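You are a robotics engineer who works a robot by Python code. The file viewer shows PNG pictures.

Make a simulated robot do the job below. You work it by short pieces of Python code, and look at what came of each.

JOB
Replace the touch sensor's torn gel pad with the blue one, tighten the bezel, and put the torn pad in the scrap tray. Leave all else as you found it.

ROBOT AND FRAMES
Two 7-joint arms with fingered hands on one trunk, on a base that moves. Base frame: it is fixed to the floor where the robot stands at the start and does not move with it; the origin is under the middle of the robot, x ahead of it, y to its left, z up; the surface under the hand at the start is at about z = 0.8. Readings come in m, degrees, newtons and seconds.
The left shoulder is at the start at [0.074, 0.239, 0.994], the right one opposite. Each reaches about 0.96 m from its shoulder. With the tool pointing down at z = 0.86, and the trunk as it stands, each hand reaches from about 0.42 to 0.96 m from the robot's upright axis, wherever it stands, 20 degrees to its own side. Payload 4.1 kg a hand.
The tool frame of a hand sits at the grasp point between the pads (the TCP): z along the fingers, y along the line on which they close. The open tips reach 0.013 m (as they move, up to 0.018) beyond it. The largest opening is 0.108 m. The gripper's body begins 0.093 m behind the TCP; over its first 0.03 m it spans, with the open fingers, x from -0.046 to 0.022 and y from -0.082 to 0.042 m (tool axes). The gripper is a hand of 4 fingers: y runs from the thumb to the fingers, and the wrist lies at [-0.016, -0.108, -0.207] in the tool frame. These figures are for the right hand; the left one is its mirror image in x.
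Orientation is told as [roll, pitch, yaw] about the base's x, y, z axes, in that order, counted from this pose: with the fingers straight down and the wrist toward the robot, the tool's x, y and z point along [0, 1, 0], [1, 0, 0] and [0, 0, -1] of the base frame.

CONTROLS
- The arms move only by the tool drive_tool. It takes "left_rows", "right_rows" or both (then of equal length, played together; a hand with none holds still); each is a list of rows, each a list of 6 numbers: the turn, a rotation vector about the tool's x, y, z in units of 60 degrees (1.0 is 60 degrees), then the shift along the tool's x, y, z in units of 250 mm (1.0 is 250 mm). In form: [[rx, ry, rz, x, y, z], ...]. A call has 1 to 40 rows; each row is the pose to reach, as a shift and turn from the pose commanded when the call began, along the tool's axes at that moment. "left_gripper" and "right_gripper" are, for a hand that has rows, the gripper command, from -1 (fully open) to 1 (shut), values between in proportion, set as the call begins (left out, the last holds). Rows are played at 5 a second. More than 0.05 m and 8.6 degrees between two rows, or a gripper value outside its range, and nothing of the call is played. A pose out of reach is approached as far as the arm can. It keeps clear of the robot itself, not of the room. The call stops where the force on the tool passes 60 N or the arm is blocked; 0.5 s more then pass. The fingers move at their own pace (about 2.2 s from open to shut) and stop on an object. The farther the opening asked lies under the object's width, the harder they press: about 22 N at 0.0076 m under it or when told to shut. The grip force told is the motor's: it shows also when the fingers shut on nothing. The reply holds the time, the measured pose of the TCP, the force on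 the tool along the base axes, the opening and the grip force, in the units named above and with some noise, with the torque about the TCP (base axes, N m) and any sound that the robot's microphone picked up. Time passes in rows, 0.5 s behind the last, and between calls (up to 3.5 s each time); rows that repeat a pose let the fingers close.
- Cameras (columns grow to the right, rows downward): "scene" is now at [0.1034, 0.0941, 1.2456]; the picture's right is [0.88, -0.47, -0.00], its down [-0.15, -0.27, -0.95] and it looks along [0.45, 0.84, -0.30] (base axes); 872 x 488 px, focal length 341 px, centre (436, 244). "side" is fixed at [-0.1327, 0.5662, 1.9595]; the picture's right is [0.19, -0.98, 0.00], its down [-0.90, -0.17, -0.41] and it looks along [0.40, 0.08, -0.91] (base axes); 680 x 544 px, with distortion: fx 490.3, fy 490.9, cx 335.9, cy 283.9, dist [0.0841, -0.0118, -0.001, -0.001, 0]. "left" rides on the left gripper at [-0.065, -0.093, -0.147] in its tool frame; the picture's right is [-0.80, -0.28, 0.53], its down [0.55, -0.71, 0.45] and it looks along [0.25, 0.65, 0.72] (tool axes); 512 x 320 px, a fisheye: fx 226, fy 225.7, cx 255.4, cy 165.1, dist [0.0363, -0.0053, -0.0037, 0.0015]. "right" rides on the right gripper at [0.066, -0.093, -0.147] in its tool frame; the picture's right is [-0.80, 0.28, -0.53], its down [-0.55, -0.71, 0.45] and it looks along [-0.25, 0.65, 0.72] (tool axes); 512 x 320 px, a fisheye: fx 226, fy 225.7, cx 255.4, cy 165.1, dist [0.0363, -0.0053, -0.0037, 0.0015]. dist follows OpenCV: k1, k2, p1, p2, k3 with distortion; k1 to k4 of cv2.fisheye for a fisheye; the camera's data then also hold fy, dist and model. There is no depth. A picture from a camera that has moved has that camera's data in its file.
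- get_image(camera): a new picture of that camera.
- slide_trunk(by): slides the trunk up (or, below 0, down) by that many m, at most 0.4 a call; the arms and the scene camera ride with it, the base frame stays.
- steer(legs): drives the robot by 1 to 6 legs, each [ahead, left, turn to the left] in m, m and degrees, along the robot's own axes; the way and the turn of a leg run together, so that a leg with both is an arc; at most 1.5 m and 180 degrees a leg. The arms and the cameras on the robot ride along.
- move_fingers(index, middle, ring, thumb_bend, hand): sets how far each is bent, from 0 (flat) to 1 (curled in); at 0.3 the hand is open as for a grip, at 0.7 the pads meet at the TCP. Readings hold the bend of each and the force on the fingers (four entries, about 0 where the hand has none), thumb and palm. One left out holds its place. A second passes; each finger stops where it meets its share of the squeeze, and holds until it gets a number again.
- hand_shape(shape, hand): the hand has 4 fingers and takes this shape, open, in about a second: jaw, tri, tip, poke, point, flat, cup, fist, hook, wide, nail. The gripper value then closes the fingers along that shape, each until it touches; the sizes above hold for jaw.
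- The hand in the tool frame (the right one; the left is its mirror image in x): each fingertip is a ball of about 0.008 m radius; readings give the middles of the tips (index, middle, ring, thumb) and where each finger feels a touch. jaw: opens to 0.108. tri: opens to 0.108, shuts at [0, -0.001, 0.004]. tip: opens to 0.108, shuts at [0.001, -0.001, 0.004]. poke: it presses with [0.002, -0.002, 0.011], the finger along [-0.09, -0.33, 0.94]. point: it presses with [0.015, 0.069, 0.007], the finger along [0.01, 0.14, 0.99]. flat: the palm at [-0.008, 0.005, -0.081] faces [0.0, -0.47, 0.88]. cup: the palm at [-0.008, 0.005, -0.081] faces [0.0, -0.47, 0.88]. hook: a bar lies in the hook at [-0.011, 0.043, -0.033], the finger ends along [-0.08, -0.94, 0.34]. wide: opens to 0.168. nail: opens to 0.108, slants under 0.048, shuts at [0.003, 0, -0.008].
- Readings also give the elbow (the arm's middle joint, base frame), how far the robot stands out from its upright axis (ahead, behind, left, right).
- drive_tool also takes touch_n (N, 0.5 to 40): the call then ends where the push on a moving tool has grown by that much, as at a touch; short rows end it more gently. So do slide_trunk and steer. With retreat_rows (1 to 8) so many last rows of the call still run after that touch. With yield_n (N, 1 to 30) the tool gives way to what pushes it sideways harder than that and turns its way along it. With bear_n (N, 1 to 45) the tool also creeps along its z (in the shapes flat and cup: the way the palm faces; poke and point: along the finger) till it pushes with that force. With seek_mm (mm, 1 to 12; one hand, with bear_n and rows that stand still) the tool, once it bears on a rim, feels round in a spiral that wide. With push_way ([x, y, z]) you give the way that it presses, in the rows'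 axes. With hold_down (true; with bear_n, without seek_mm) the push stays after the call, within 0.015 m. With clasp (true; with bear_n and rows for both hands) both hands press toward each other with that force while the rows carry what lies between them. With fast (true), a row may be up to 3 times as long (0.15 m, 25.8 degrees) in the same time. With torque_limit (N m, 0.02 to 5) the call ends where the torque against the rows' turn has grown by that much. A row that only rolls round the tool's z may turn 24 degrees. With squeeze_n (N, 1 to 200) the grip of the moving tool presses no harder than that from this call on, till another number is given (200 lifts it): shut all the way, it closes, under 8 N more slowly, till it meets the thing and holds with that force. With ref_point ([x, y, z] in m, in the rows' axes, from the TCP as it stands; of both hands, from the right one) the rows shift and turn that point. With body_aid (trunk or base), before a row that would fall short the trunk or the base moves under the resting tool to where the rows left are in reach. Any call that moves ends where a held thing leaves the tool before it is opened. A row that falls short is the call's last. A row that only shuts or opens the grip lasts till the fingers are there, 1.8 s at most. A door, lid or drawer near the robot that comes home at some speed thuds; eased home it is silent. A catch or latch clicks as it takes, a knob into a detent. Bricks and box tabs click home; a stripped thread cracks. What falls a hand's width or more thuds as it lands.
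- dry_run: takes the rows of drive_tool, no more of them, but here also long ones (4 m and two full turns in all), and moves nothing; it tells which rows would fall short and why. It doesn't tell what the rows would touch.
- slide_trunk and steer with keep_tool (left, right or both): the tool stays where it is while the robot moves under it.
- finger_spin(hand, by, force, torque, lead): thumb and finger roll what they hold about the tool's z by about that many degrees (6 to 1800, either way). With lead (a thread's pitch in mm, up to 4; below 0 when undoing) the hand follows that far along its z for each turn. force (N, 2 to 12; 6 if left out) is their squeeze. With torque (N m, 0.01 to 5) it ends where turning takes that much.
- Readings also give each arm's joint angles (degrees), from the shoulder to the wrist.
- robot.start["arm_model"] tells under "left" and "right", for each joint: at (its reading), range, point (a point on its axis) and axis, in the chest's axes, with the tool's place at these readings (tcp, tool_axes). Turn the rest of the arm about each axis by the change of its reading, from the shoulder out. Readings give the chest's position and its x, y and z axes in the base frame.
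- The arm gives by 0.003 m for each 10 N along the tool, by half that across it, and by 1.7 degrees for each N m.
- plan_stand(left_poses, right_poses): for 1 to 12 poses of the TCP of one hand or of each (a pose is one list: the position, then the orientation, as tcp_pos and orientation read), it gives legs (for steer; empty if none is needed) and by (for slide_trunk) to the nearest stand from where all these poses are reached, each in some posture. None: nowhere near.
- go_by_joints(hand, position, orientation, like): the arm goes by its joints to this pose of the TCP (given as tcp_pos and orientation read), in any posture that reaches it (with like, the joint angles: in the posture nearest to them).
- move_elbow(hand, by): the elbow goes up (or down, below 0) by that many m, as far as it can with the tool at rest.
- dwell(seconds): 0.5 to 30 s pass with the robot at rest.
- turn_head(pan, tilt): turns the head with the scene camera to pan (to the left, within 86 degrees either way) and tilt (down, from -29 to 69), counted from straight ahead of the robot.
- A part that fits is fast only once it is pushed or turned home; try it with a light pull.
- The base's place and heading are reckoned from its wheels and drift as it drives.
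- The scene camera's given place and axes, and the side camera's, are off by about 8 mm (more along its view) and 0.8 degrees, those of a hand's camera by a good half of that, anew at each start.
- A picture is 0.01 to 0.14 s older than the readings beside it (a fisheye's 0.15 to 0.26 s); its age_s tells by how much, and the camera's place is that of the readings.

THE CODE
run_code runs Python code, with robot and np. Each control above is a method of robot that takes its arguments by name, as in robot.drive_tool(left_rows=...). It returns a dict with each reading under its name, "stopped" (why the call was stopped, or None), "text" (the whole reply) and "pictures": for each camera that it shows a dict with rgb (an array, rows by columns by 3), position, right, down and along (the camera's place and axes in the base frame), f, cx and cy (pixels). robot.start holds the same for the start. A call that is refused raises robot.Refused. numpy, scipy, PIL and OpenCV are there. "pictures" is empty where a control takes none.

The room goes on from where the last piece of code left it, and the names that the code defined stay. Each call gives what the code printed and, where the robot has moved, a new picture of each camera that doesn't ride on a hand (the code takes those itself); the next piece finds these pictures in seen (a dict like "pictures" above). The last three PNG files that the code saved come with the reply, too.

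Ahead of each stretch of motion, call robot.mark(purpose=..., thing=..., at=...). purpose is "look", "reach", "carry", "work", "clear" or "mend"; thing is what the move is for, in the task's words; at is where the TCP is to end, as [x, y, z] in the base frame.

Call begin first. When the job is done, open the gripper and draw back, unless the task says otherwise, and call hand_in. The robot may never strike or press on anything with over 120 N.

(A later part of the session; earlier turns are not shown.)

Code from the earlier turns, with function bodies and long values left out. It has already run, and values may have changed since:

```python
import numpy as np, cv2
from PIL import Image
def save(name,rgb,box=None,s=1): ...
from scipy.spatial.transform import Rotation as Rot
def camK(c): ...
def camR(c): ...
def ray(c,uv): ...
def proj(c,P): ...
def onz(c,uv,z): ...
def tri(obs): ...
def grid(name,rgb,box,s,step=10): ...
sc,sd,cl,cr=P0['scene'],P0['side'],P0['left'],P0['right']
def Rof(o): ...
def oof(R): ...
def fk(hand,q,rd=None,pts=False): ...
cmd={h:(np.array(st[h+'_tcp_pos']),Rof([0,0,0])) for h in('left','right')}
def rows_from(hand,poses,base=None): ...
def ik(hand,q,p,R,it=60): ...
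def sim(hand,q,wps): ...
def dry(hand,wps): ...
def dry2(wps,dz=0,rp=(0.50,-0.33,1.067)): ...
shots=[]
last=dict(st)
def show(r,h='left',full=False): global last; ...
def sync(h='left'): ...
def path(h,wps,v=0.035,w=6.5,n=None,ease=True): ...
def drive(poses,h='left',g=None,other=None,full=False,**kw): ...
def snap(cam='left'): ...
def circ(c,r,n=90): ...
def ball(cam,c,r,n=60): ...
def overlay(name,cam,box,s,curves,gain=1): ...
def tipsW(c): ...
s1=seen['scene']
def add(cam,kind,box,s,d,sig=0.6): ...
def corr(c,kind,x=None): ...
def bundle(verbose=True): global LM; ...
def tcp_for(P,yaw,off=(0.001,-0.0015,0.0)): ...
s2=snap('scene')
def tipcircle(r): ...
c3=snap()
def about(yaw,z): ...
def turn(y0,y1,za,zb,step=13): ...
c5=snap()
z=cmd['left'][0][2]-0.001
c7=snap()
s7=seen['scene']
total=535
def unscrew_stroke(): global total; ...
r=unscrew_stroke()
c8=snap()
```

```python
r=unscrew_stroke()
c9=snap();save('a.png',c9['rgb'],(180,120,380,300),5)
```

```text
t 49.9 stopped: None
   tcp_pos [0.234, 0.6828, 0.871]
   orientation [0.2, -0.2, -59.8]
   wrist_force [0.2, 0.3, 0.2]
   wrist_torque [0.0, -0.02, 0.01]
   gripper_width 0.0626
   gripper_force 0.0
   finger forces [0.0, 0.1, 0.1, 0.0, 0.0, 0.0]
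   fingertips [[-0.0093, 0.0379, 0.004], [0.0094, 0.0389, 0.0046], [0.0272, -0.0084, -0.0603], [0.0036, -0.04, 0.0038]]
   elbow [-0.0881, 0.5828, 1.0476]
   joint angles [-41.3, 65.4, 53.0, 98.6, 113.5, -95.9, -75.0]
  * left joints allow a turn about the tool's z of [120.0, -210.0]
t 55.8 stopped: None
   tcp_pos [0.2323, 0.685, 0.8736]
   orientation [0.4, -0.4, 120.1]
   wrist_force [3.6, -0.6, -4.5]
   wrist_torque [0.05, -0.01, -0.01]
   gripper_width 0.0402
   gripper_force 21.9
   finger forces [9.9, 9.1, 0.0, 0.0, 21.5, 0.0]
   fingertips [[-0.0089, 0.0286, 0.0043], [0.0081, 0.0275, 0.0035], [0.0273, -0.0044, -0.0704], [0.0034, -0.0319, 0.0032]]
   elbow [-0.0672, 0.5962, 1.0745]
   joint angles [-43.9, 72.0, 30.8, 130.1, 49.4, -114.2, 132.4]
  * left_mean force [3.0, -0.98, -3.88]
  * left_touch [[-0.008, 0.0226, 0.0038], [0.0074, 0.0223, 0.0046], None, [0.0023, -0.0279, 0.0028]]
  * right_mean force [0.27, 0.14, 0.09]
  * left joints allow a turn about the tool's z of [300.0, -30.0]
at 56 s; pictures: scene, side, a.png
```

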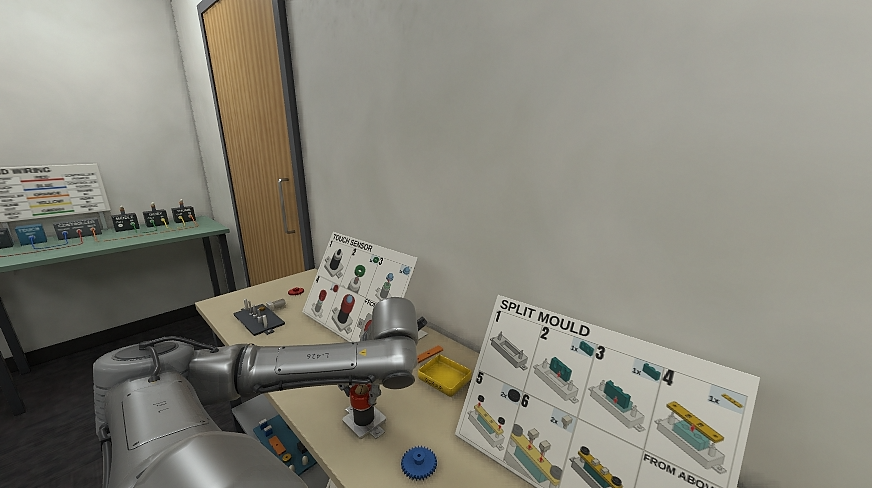

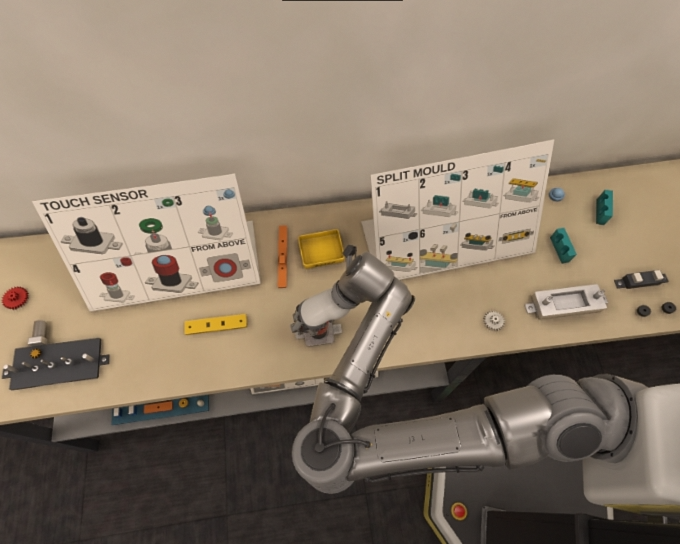

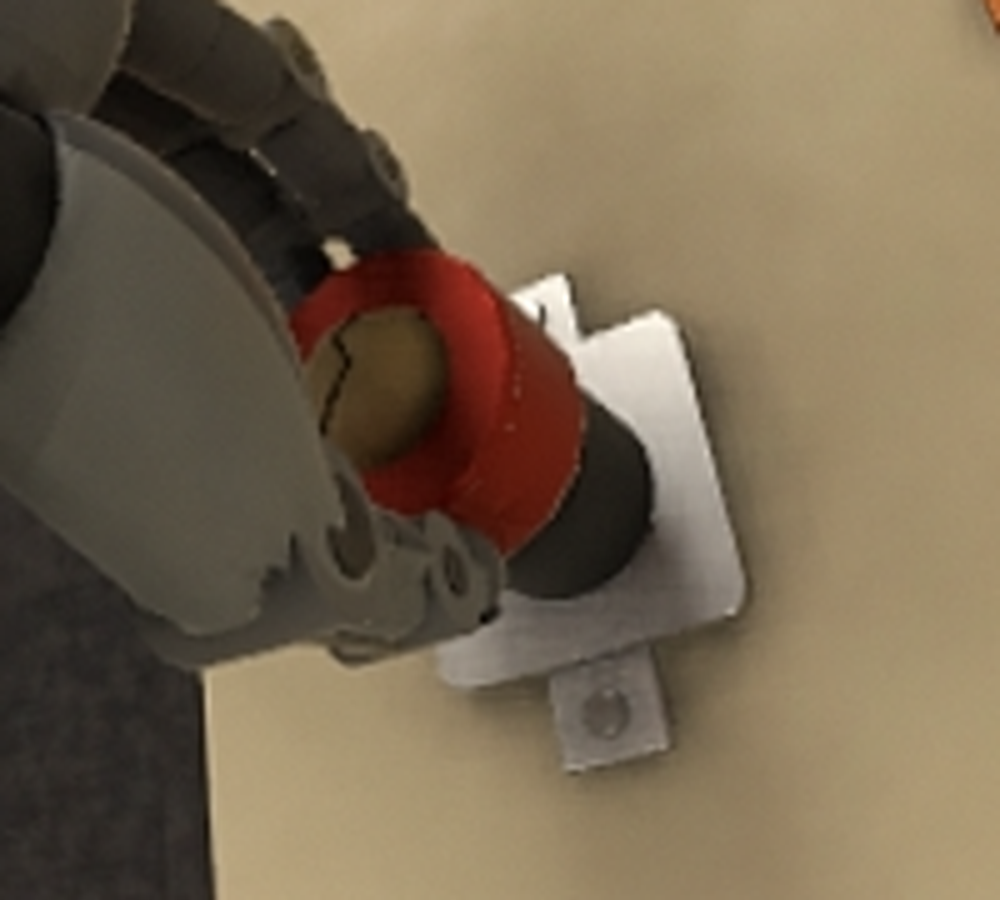

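```python
A=np.array([0.2337,0.6823])
cmd['left']=(cmd['left'][0]+[-0.0009,0.0007,0],cmd['left'][1])
r=unscrew_stroke()
print(tipcircle(r),cmd['left'][0])
c10=snap();save('a.png',c10['rgb'],(180,120,380,300),5)
```

```text
t 59.0 stopped: None
   tcp_pos [0.234, 0.6797, 0.8733]
   orientation [0.4, -0.2, -59.9]
   wrist_force [0.7, -0.3, -0.3]
   wrist_torque [0.02, 0.0, -0.01]
   gripper_width 0.0629
   gripper_force 0.0
   finger forces [0.0, 0.0, 0.0, 0.1, 0.0, 0.0]
   fingertips [[-0.0102, 0.0376, 0.006], [0.01, 0.0392, 0.0048], [0.0273, -0.0086, -0.0601], [0.0037, -0.0405, 0.0036]]
   elbow [-0.0855, 0.5846, 1.0472]
   joint angles [-41.1, 65.3, 53.1, 99.0, 113.3, -96.1, -74.7]
  * left joints allow a turn about the tool's z of [120.0, -210.0]
t 64.7 stopped: None
   tcp_pos [0.2329, 0.6851, 0.874]
   orientation [0.0, -0.2, 119.9]
   wrist_force [-1.3, 3.5, -1.6]
   wrist_torque [0.07, 0.02, -0.07]
   gripper_width 0.0394
   gripper_force 22.4
   finger forces [12.8, 12.3, 0.1, 0.1, 20.2, 0.0]
   fingertips [[-0.0107, 0.0271, 0.0035], [0.009, 0.0265, 0.0039], [0.0272, -0.0045, -0.0713], [0.0028, -0.0329, 0.0038]]
   elbow [-0.0698, 0.5951, 1.0785]
   joint angles [-44.9, 72.6, 32.1, 130.4, 50.3, -113.9, 132.5]
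  * left_mean force [-2.1, 4.01, -2.13]
  * left_touch [[-0.0103, 0.0214, 0.0037], [0.0078, 0.0224, 0.0042], None, [0.0021, -0.0276, 0.0032]]
  * right_mean force [-0.02, 0.05, -0.1]
  * left joints allow a turn about the tool's z of [300.0, -30.0]
((array([-0.0017, -0.0024]), np.float64(0.03083336750736497)), (array([0.2356, 0.6839]), np.float64(0.03083283792760774))) [0.2328 0.6836 0.8758]
at 65 s; pictures: scene, side, a.png
```

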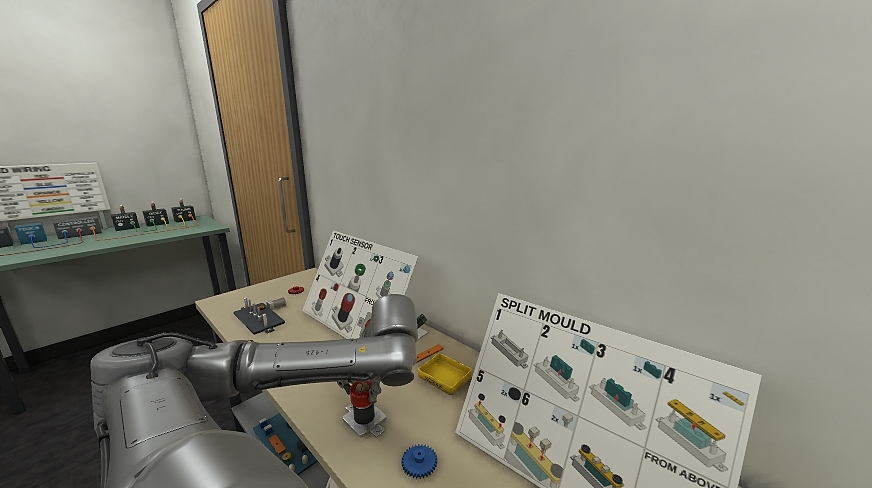

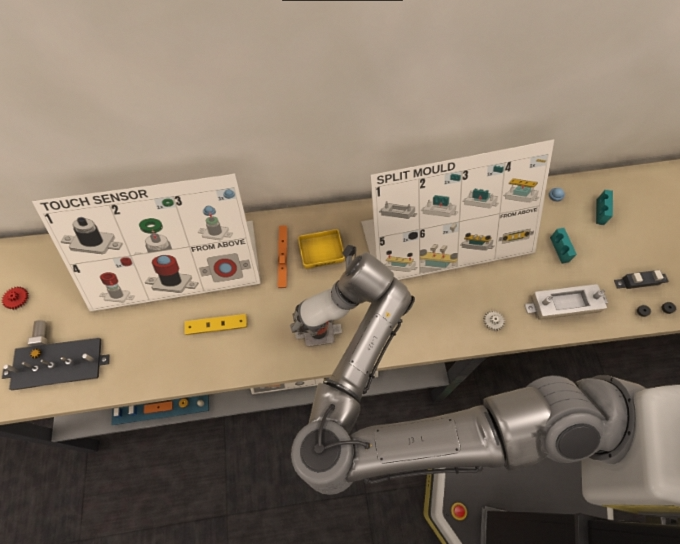

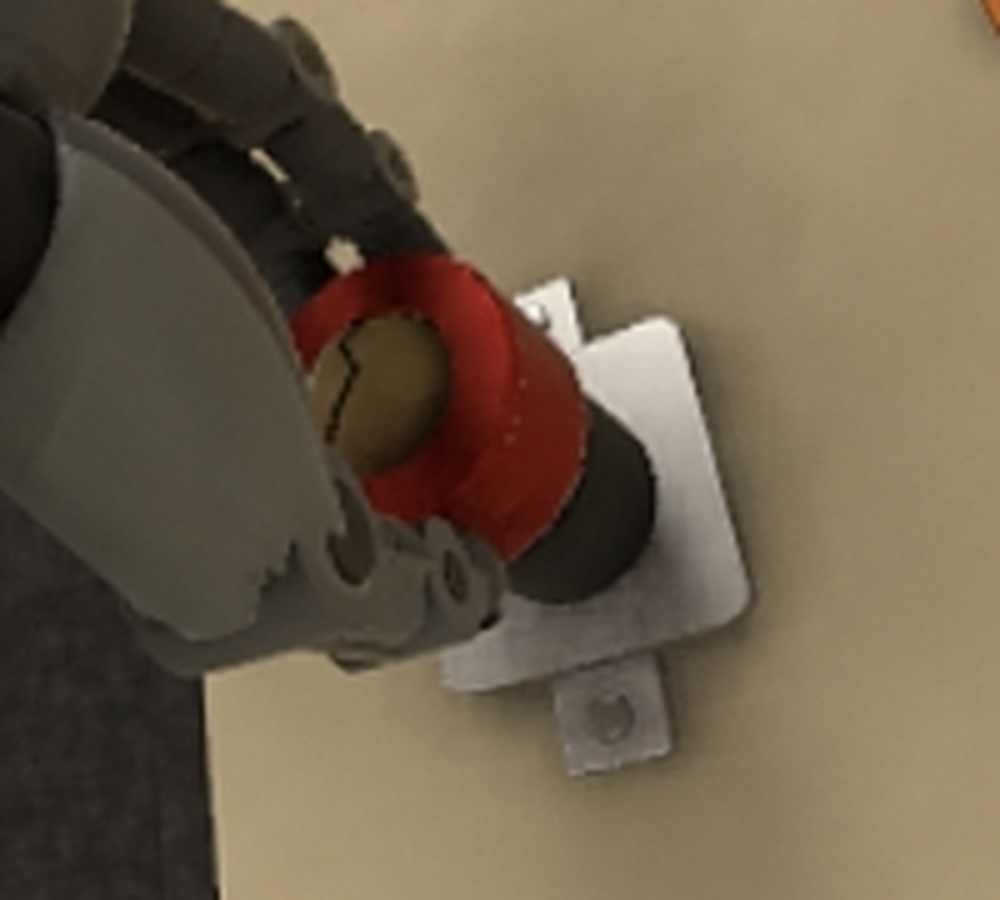

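```python
A=A+[-0.0003,0.0008]
z=cmd['left'][0][2]
r=drive([about(120,z+0.0003),about(120,z+0.001),about(120,z+0.0018)]+[about(120,z+0.0018)]*2)
c11=snap();save('a.png',c11['rgb'],(180,120,380,300),5)
```

```text
t 66.2 stopped: None
   tcp_pos [0.2327, 0.6853, 0.8744]
   orientation [0.0, -0.1, 119.9]
   wrist_force [0.3, 3.4, -6.2]
   wrist_torque [0.08, 0.02, -0.03]
   gripper_width 0.0396
   gripper_force 22.3
   finger forces [12.3, 11.6, 0.1, 0.0, 20.8, 0.0]
   fingertips [[-0.0111, 0.026, 0.0038], [0.009, 0.0265, 0.0039], [0.0272, -0.0045, -0.0713], [0.0028, -0.0329, 0.0038]]
   elbow [-0.0698, 0.5963, 1.0973]
   joint angles [-47.9, 74.5, 32.6, 130.4, 51.7, -111.2, 134.4]
  * left_mean force [-0.19, 2.93, -6.05]
  * left_touch [[-0.0093, 0.0219, 0.0045], [0.0071, 0.0222, 0.0044], None, [0.0021, -0.0279, 0.0028]]
  * right_mean force [0.24, -0.21, -0.13]
  * left joints allow a turn about the tool's z of [300.0, -30.0]
at 66 s; pictures: scene, side, a.png
```

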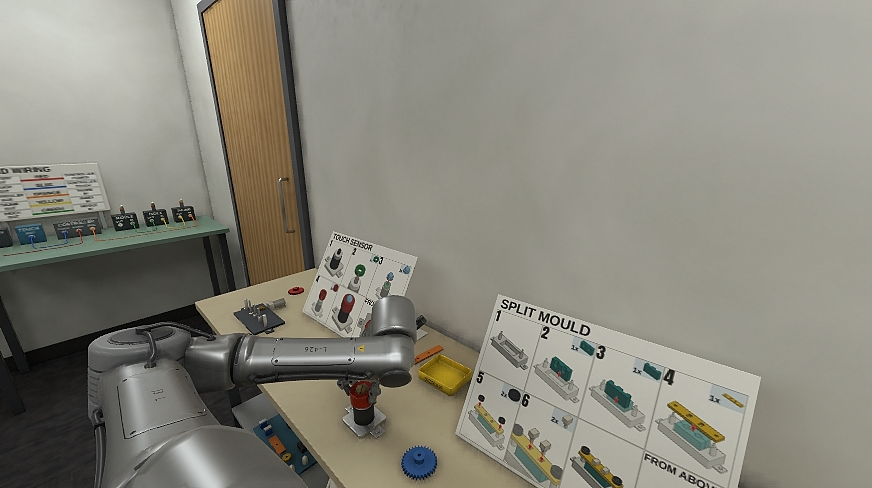

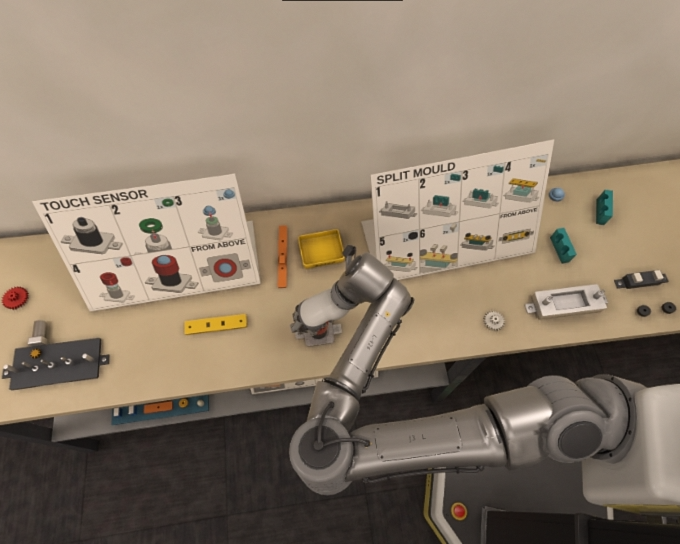

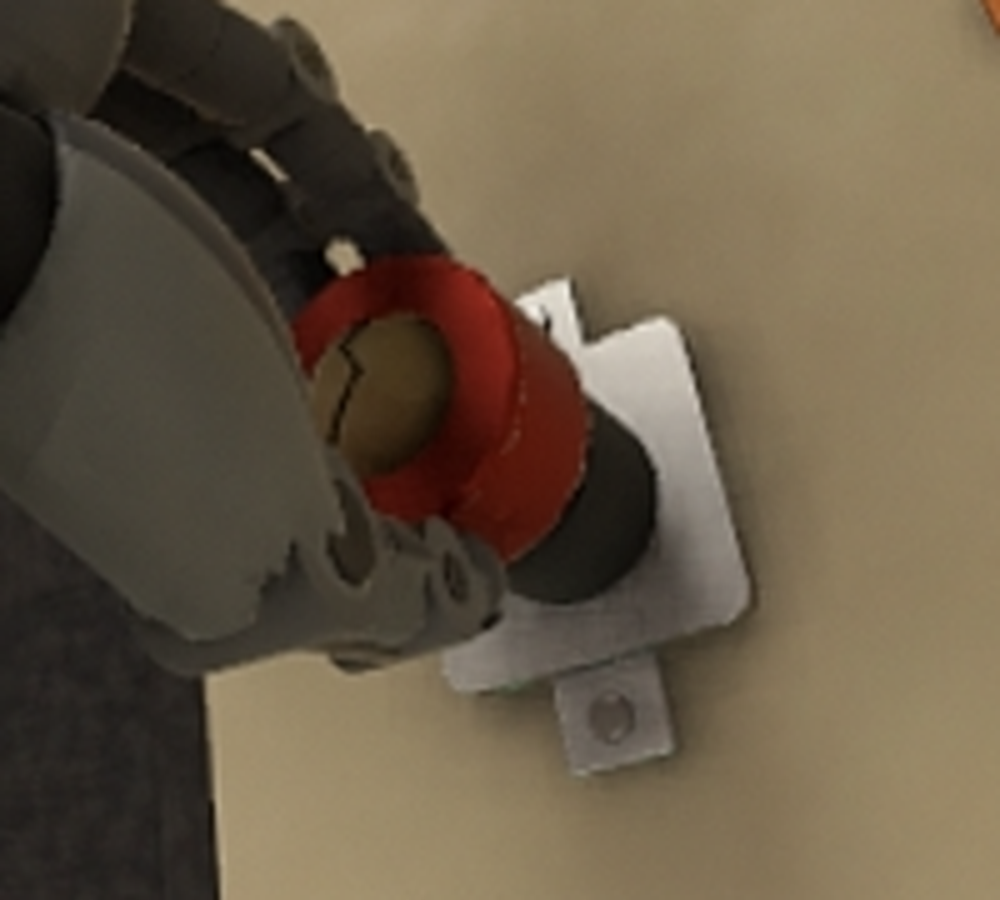

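```python
A=A+[0,0.0004]
r=unscrew_stroke()
print(total,tipcircle(r),cmd['left'][0])
c12=snap();save('a.png',c12['rgb'],(180,120,380,300),5)
```

```text
t 69.4 stopped: None
   tcp_pos [0.2352, 0.6815, 0.8754]
   orientation [0.2, 0.1, -59.9]
   wrist_force [0.3, 0.0, -0.5]
   wrist_torque [-0.01, 0.0, 0.01]
   gripper_width 0.0625
   gripper_force 0.1
   finger forces [0.1, 0.0, 0.0, 0.0, 0.0, 0.0]
   fingertips [[-0.0099, 0.0391, 0.0053], [0.0088, 0.0388, 0.0049], [0.0269, -0.0079, -0.0604], [0.004, -0.0385, 0.0029]]
   elbow [-0.0838, 0.5808, 1.0446]
   joint angles [-40.9, 65.5, 53.2, 98.7, 113.3, -96.4, -74.6]
  * left joints allow a turn about the tool's z of [120.0, -210.0]
t 75.1 stopped: None
   tcp_pos [0.233, 0.6829, 0.8768]
   orientation [0.1, -0.2, 120.1]
   wrist_force [-0.6, 1.2, -1.0]
   wrist_torque [0.04, 0.03, 0.01]
   gripper_width 0.0404
   gripper_force 22.1
   finger forces [11.0, 11.1, 0.0, 0.1, 20.5, 0.1]
   fingertips [[-0.0104, 0.0281, 0.004], [0.0086, 0.0285, 0.0035], [0.0275, -0.0049, -0.0711], [0.0025, -0.0322, 0.0033]]
   elbow [-0.0729, 0.5953, 1.0792]
   joint angles [-44.6, 72.5, 31.9, 130.4, 50.2, -114.2, 132.6]
  * left_mean force [-0.61, 1.01, -0.79]
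  * left_touch [[-0.0089, 0.0232, 0.0044], [0.0079, 0.0231, 0.0033], None, [0.0018, -0.0265, 0.0033]]
  * right_mean force [-0.18, -0.13, -0.02]
  * left joints allow a turn about the tool's z of [300.0, -30.0]
1255 ((array([-0.0003, -0.0013]), np.float64(0.031060083818864683)), (array([0.2339, 0.682 ]), np.float64(0.03106066645836867))) [0.2325 0.6848 0.8768]
at 75 s; pictures: scene, side, a.png
```

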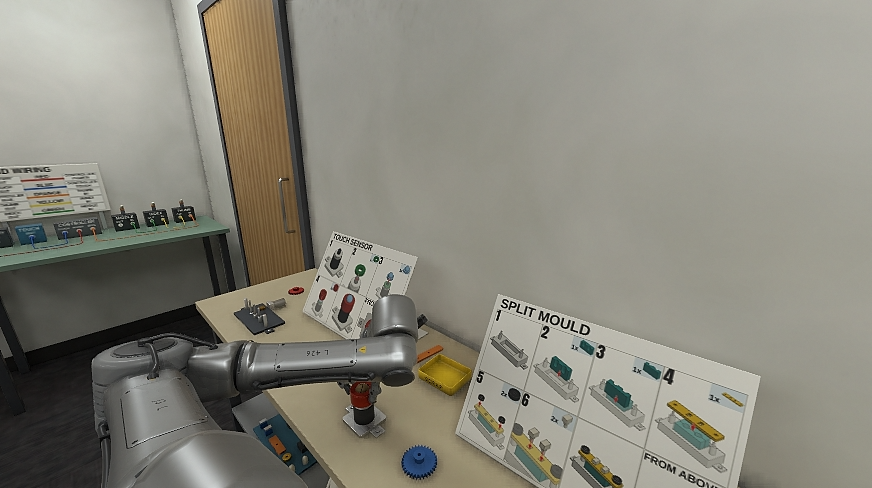

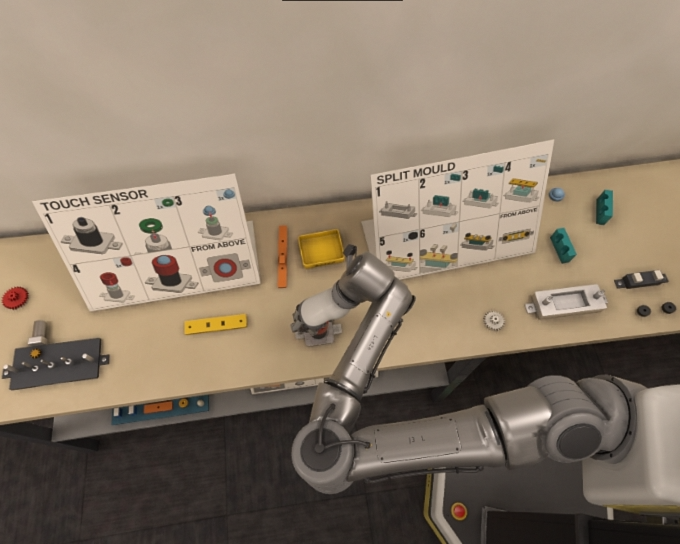

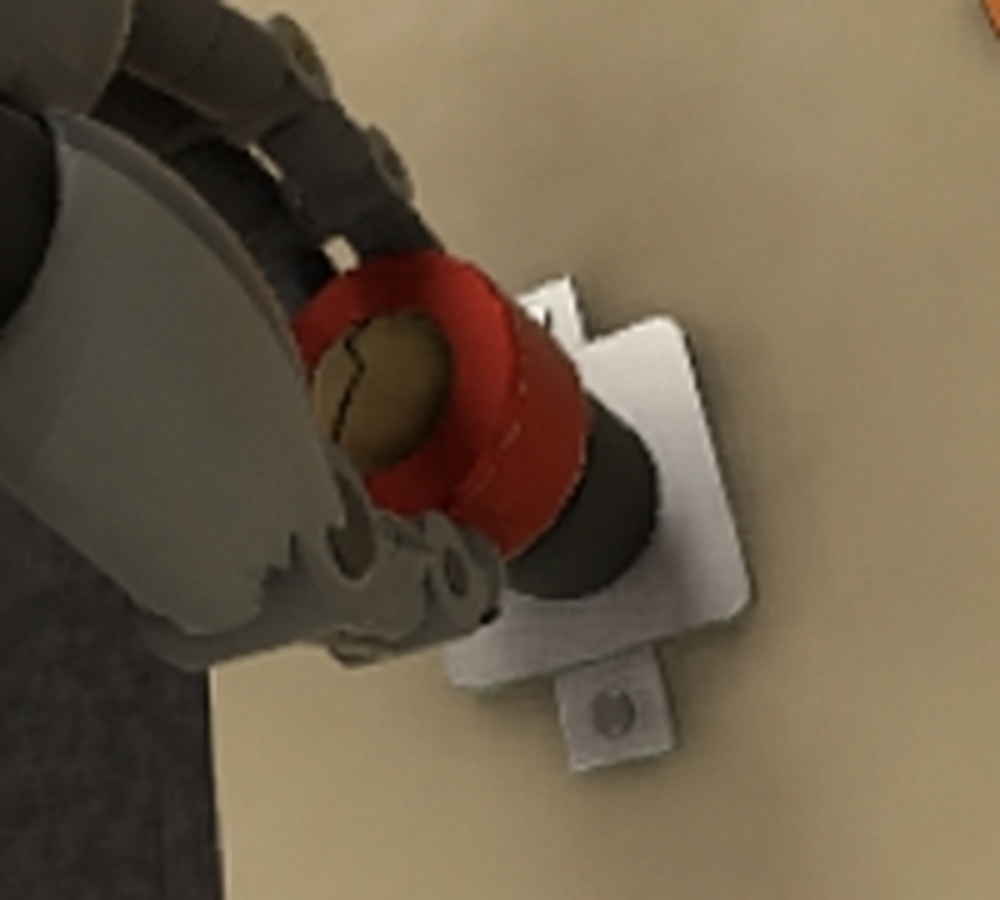

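```python
z=cmd['left'][0][2];zfree=z
robot.mark(purpose='carry',thing='bezel',at=[0.175,0.785,0.82])
r=drive([about(120,z+d) for d in (0.001,0.0025,0.0045,0.007,0.011,0.016,0.022,0.028,0.034,0.04)],touch_n=4)
c13=snap();save('a.png',c13['rgb'],(180,120,380,300),5)
s13=snap('scene');grid('b.png',s13['rgb'],(335,350,395,440),12)
```

```text
t 77.8 stopped: None
   tcp_pos [0.233, 0.6849, 0.9173]
   orientation [0.1, -0.2, 120.1]
   wrist_force [0.1, 0.5, -0.6]
   wrist_torque [-0.05, -0.03, -0.03]
   gripper_width 0.0405
   gripper_force 21.1
   finger forces [10.5, 10.6, 0.1, 0.0, 20.7, 0.0]
   fingertips [[-0.0104, 0.0281, 0.004], [0.0089, 0.0281, 0.0042], [0.0275, -0.0049, -0.0711], [0.0031, -0.0334, 0.0037]]
   elbow [-0.0684, 0.6002, 1.1262]
   joint angles [-52.9, 77.4, 42.5, 131.4, 58.2, -113.2, 134.0]
  * left_touch [[-0.0087, 0.0232, 0.0041], [0.0074, 0.0236, 0.004], None, [0.0021, -0.0273, 0.0033]]
  * left joints allow a turn about the tool's z of [300.0, -30.0]
at 78 s; pictures: scene, side, a.png, b.png
```

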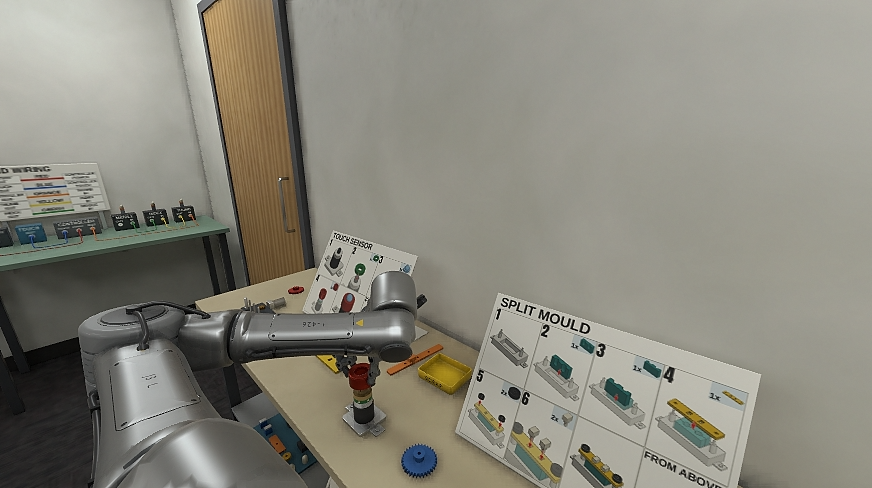

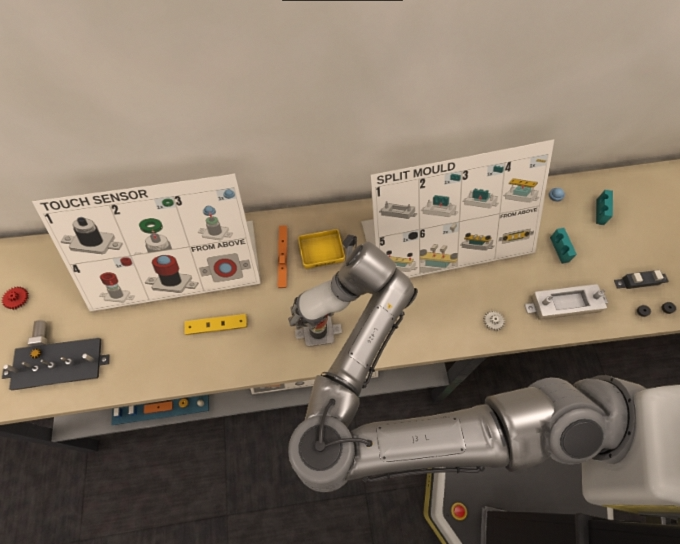

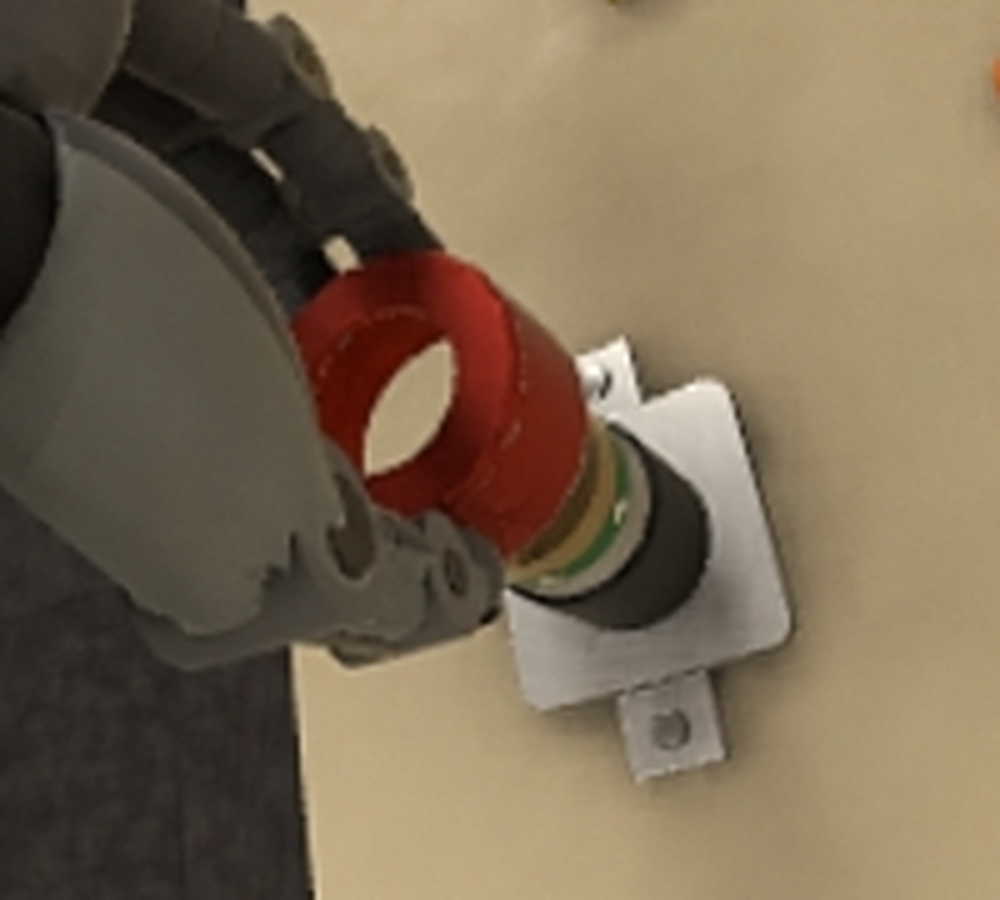

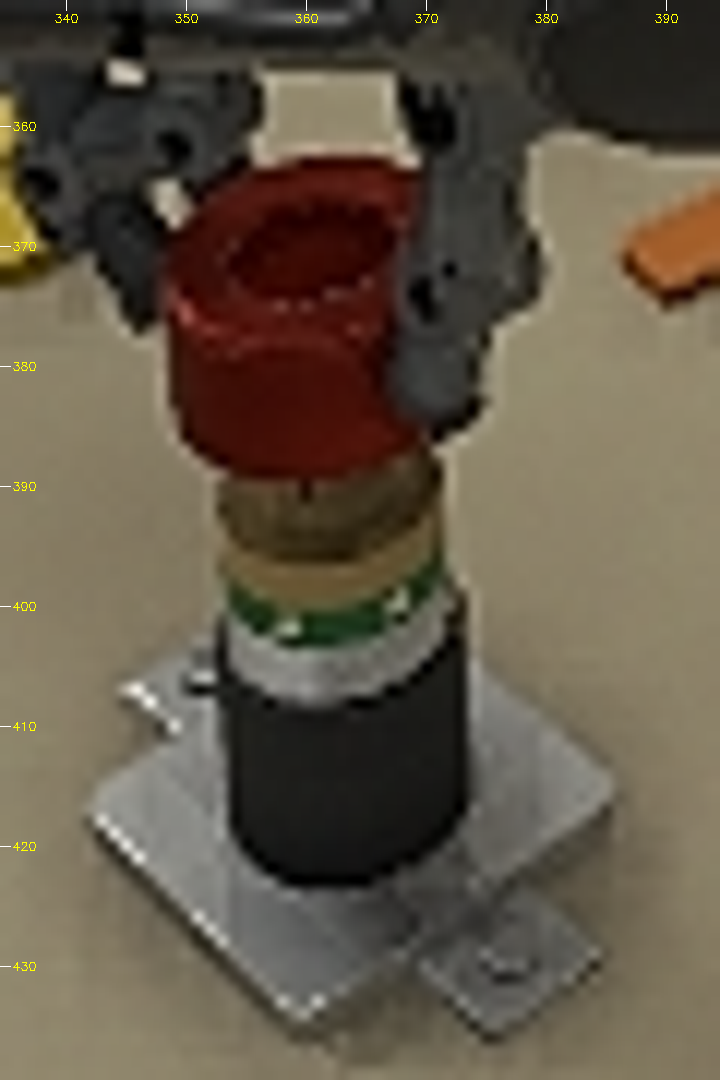

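```python
BZ=np.array([0.168,0.785])
r=drive(path('left',[([0.222,0.705,0.93],112),([0.18,0.768,0.905],85),([*BZ,0.86],72),([*BZ,0.828],70)],v=0.022,w=6))
c14=snap()
r=drive([(np.array([*BZ,z]),Rof([0,0,70])) for z in np.arange(0.826,0.811,-0.002)],touch_n=2)
c15=snap();save('a.png',c15['rgb'],None,2.5)
```

```text
t 80.7 stopped: None
   tcp_pos [0.1685, 0.7844, 0.8289]
   orientation [0.1, -0.2, 70.0]
   wrist_force [-0.3, 0.0, -0.8]
   wrist_torque [-0.02, -0.01, -0.02]
   gripper_width 0.0403
   gripper_force 21.7
   finger forces [9.7, 11.6, 0.0, 0.0, 20.5, 0.0]
   fingertips [[-0.0102, 0.0267, 0.0034], [0.0089, 0.0281, 0.0042], [0.0275, -0.0049, -0.0711], [0.0031, -0.0334, 0.0037]]
   elbow [-0.169, 0.5067, 0.9865]
   joint angles [-48.2, 47.3, 45.0, 117.2, 35.9, -73.3, 55.5]
  * left_touch [[-0.0087, 0.023, 0.0042], [0.0072, 0.0229, 0.0044], None, [0.0023, -0.0276, 0.0033]]
  * left joints allow a turn about the tool's z of [220.0, -110.0]
t 82.5 stopped: stopped in row 7 (left hand): the force on the tool changed by as much as was asked; the commanded pose now lies on the row's line, as far along as the tool got
   tcp_pos [0.1694, 0.7834, 0.8195]
   orientation [0.1, -0.2, 70.1]
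   wrist_force [0.6, -0.4, 0.6]
   wrist_torque [0.06, -0.01, 0.02]
   gripper_width 0.0402
   gripper_force 21.9
   finger forces [9.9, 10.6, 0.0, 0.1, 20.5, 0.0]
   fingertips [[-0.0102, 0.0267, 0.0034], [0.0089, 0.0281, 0.0042], [0.0275, -0.0049, -0.0711], [0.0031, -0.0334, 0.0037]]
   elbow [-0.1699, 0.5037, 0.9819]
   joint angles [-47.7, 46.7, 43.9, 116.7, 34.9, -72.6, 55.5]
  * left_touch [[-0.0094, 0.0236, 0.0042], [0.0079, 0.0228, 0.004], None, [0.0015, -0.0277, 0.0022]]
  * left joints allow a turn about the tool's z of [220.0, -110.0]
  * stopped in row 7 (left hand) the force on the tool changed by as much as was asked; the commanded pose now lies on the row's line, as far along as the tool got
at 83 s; pictures: scene, side, a.png
```

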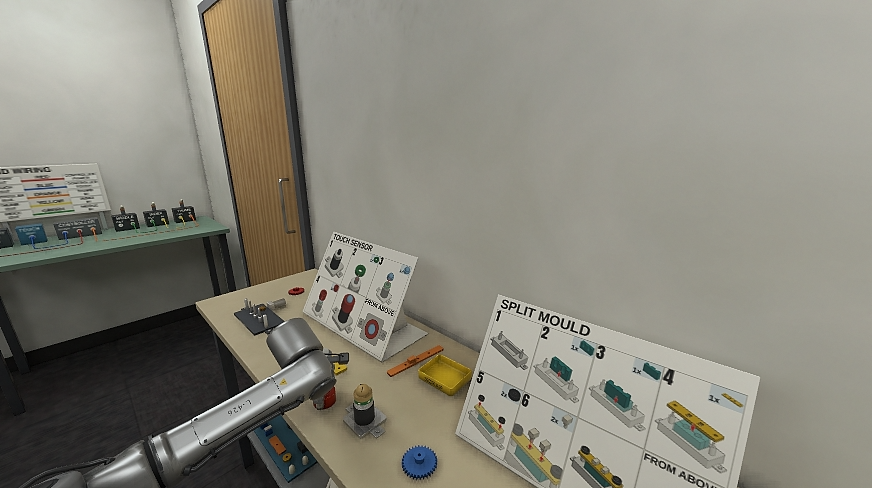

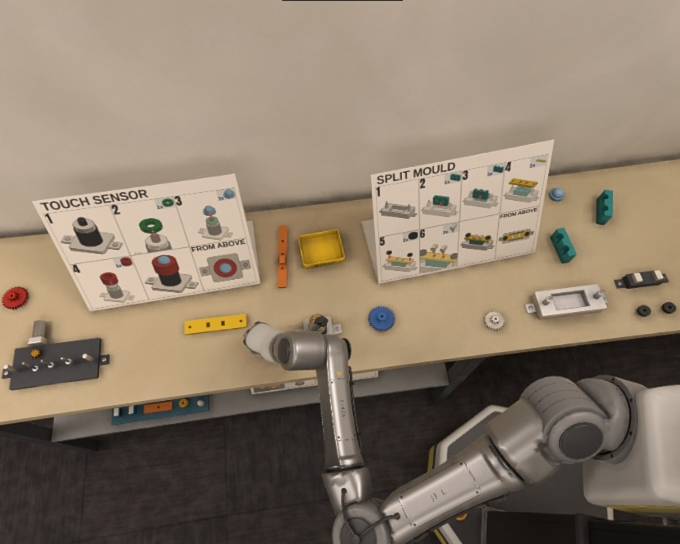

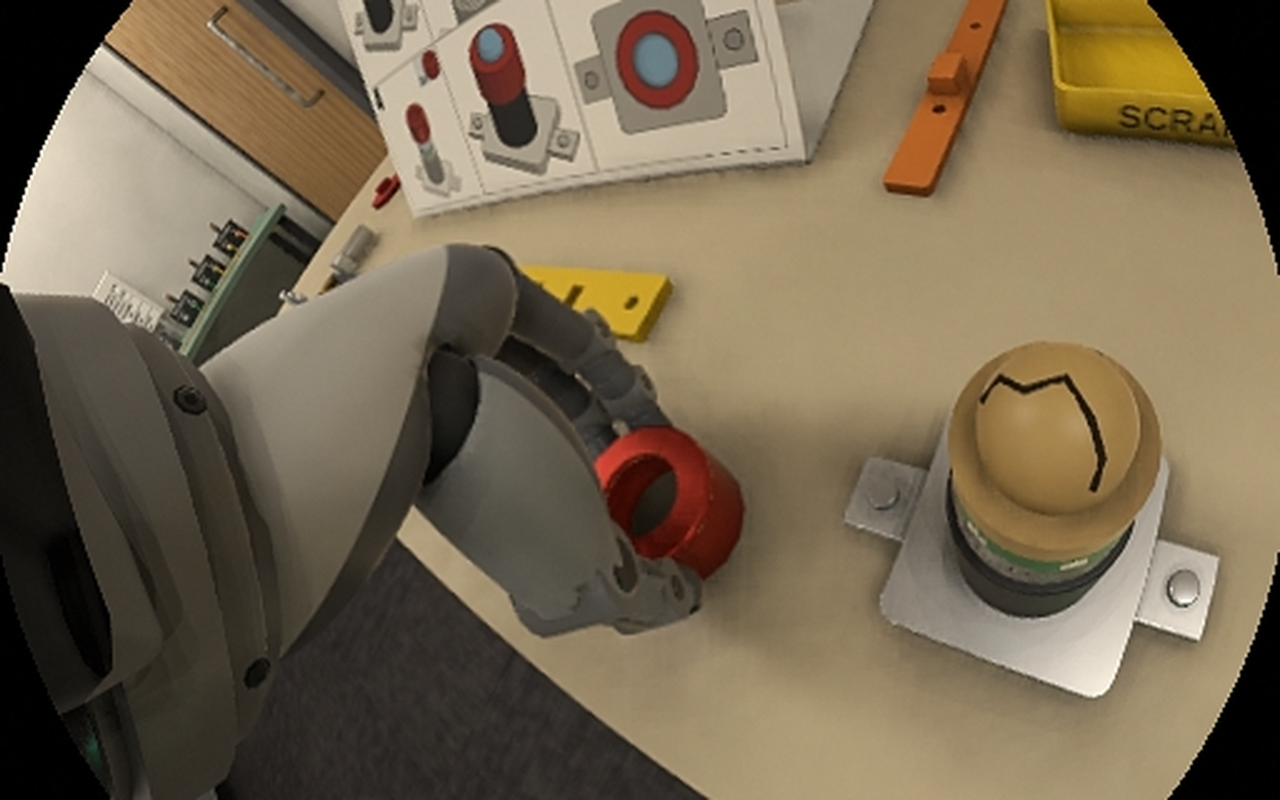

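```python
BZpose=(np.array(last['left_tcp_pos']),last['left_orientation'])
Ls=[cl]+[c for c in shots if c.get('model')=='fisheye']
Mp=np.mean([Rof(c['ori']).T@(c['position']-c['tcp']) for c in Ls],0)
MR=Rot.from_matrix([camR(c)@Rof(c['ori']) for c in Ls]).mean().as_matrix()
print(Mp,np.std([Rof(c['ori']).T@(c['position']-c['tcp']) for c in Ls],0))
def hc(c):
    o=dict(c);R=Rof(c['ori']);o['position']=c['tcp']+R@Mp;o['right'],o['down'],o['along']=MR@R.T;return corr(o,'left')
Ax=np.array([0.2337,0.6825])
cvp=[circ([*Ax,.8705],.019),circ([*Ax,.8635],.019),circ([*Ax,.8705],.014),circ([*Ax,.857],.0185),circ([*Ax,.848],.0205)]
overlay('a.png',hc(c15),(350,125,490,290),8,cvp,1.3)
s15=seen['scene']
overlay('b.png',corr(s15,'scene'),(340,375,390,435),18,[c[::3] for c in cvp],1.3)
overlay('c.png',hc(c13),(265,180,345,260),14,[c for c in cvp],1.5)
```

```text
[-0.0653 -0.0929 -0.148 ] [0.001  0.0008 0.0008]
at 83 s; pictures: a.png, b.png, c.png
```

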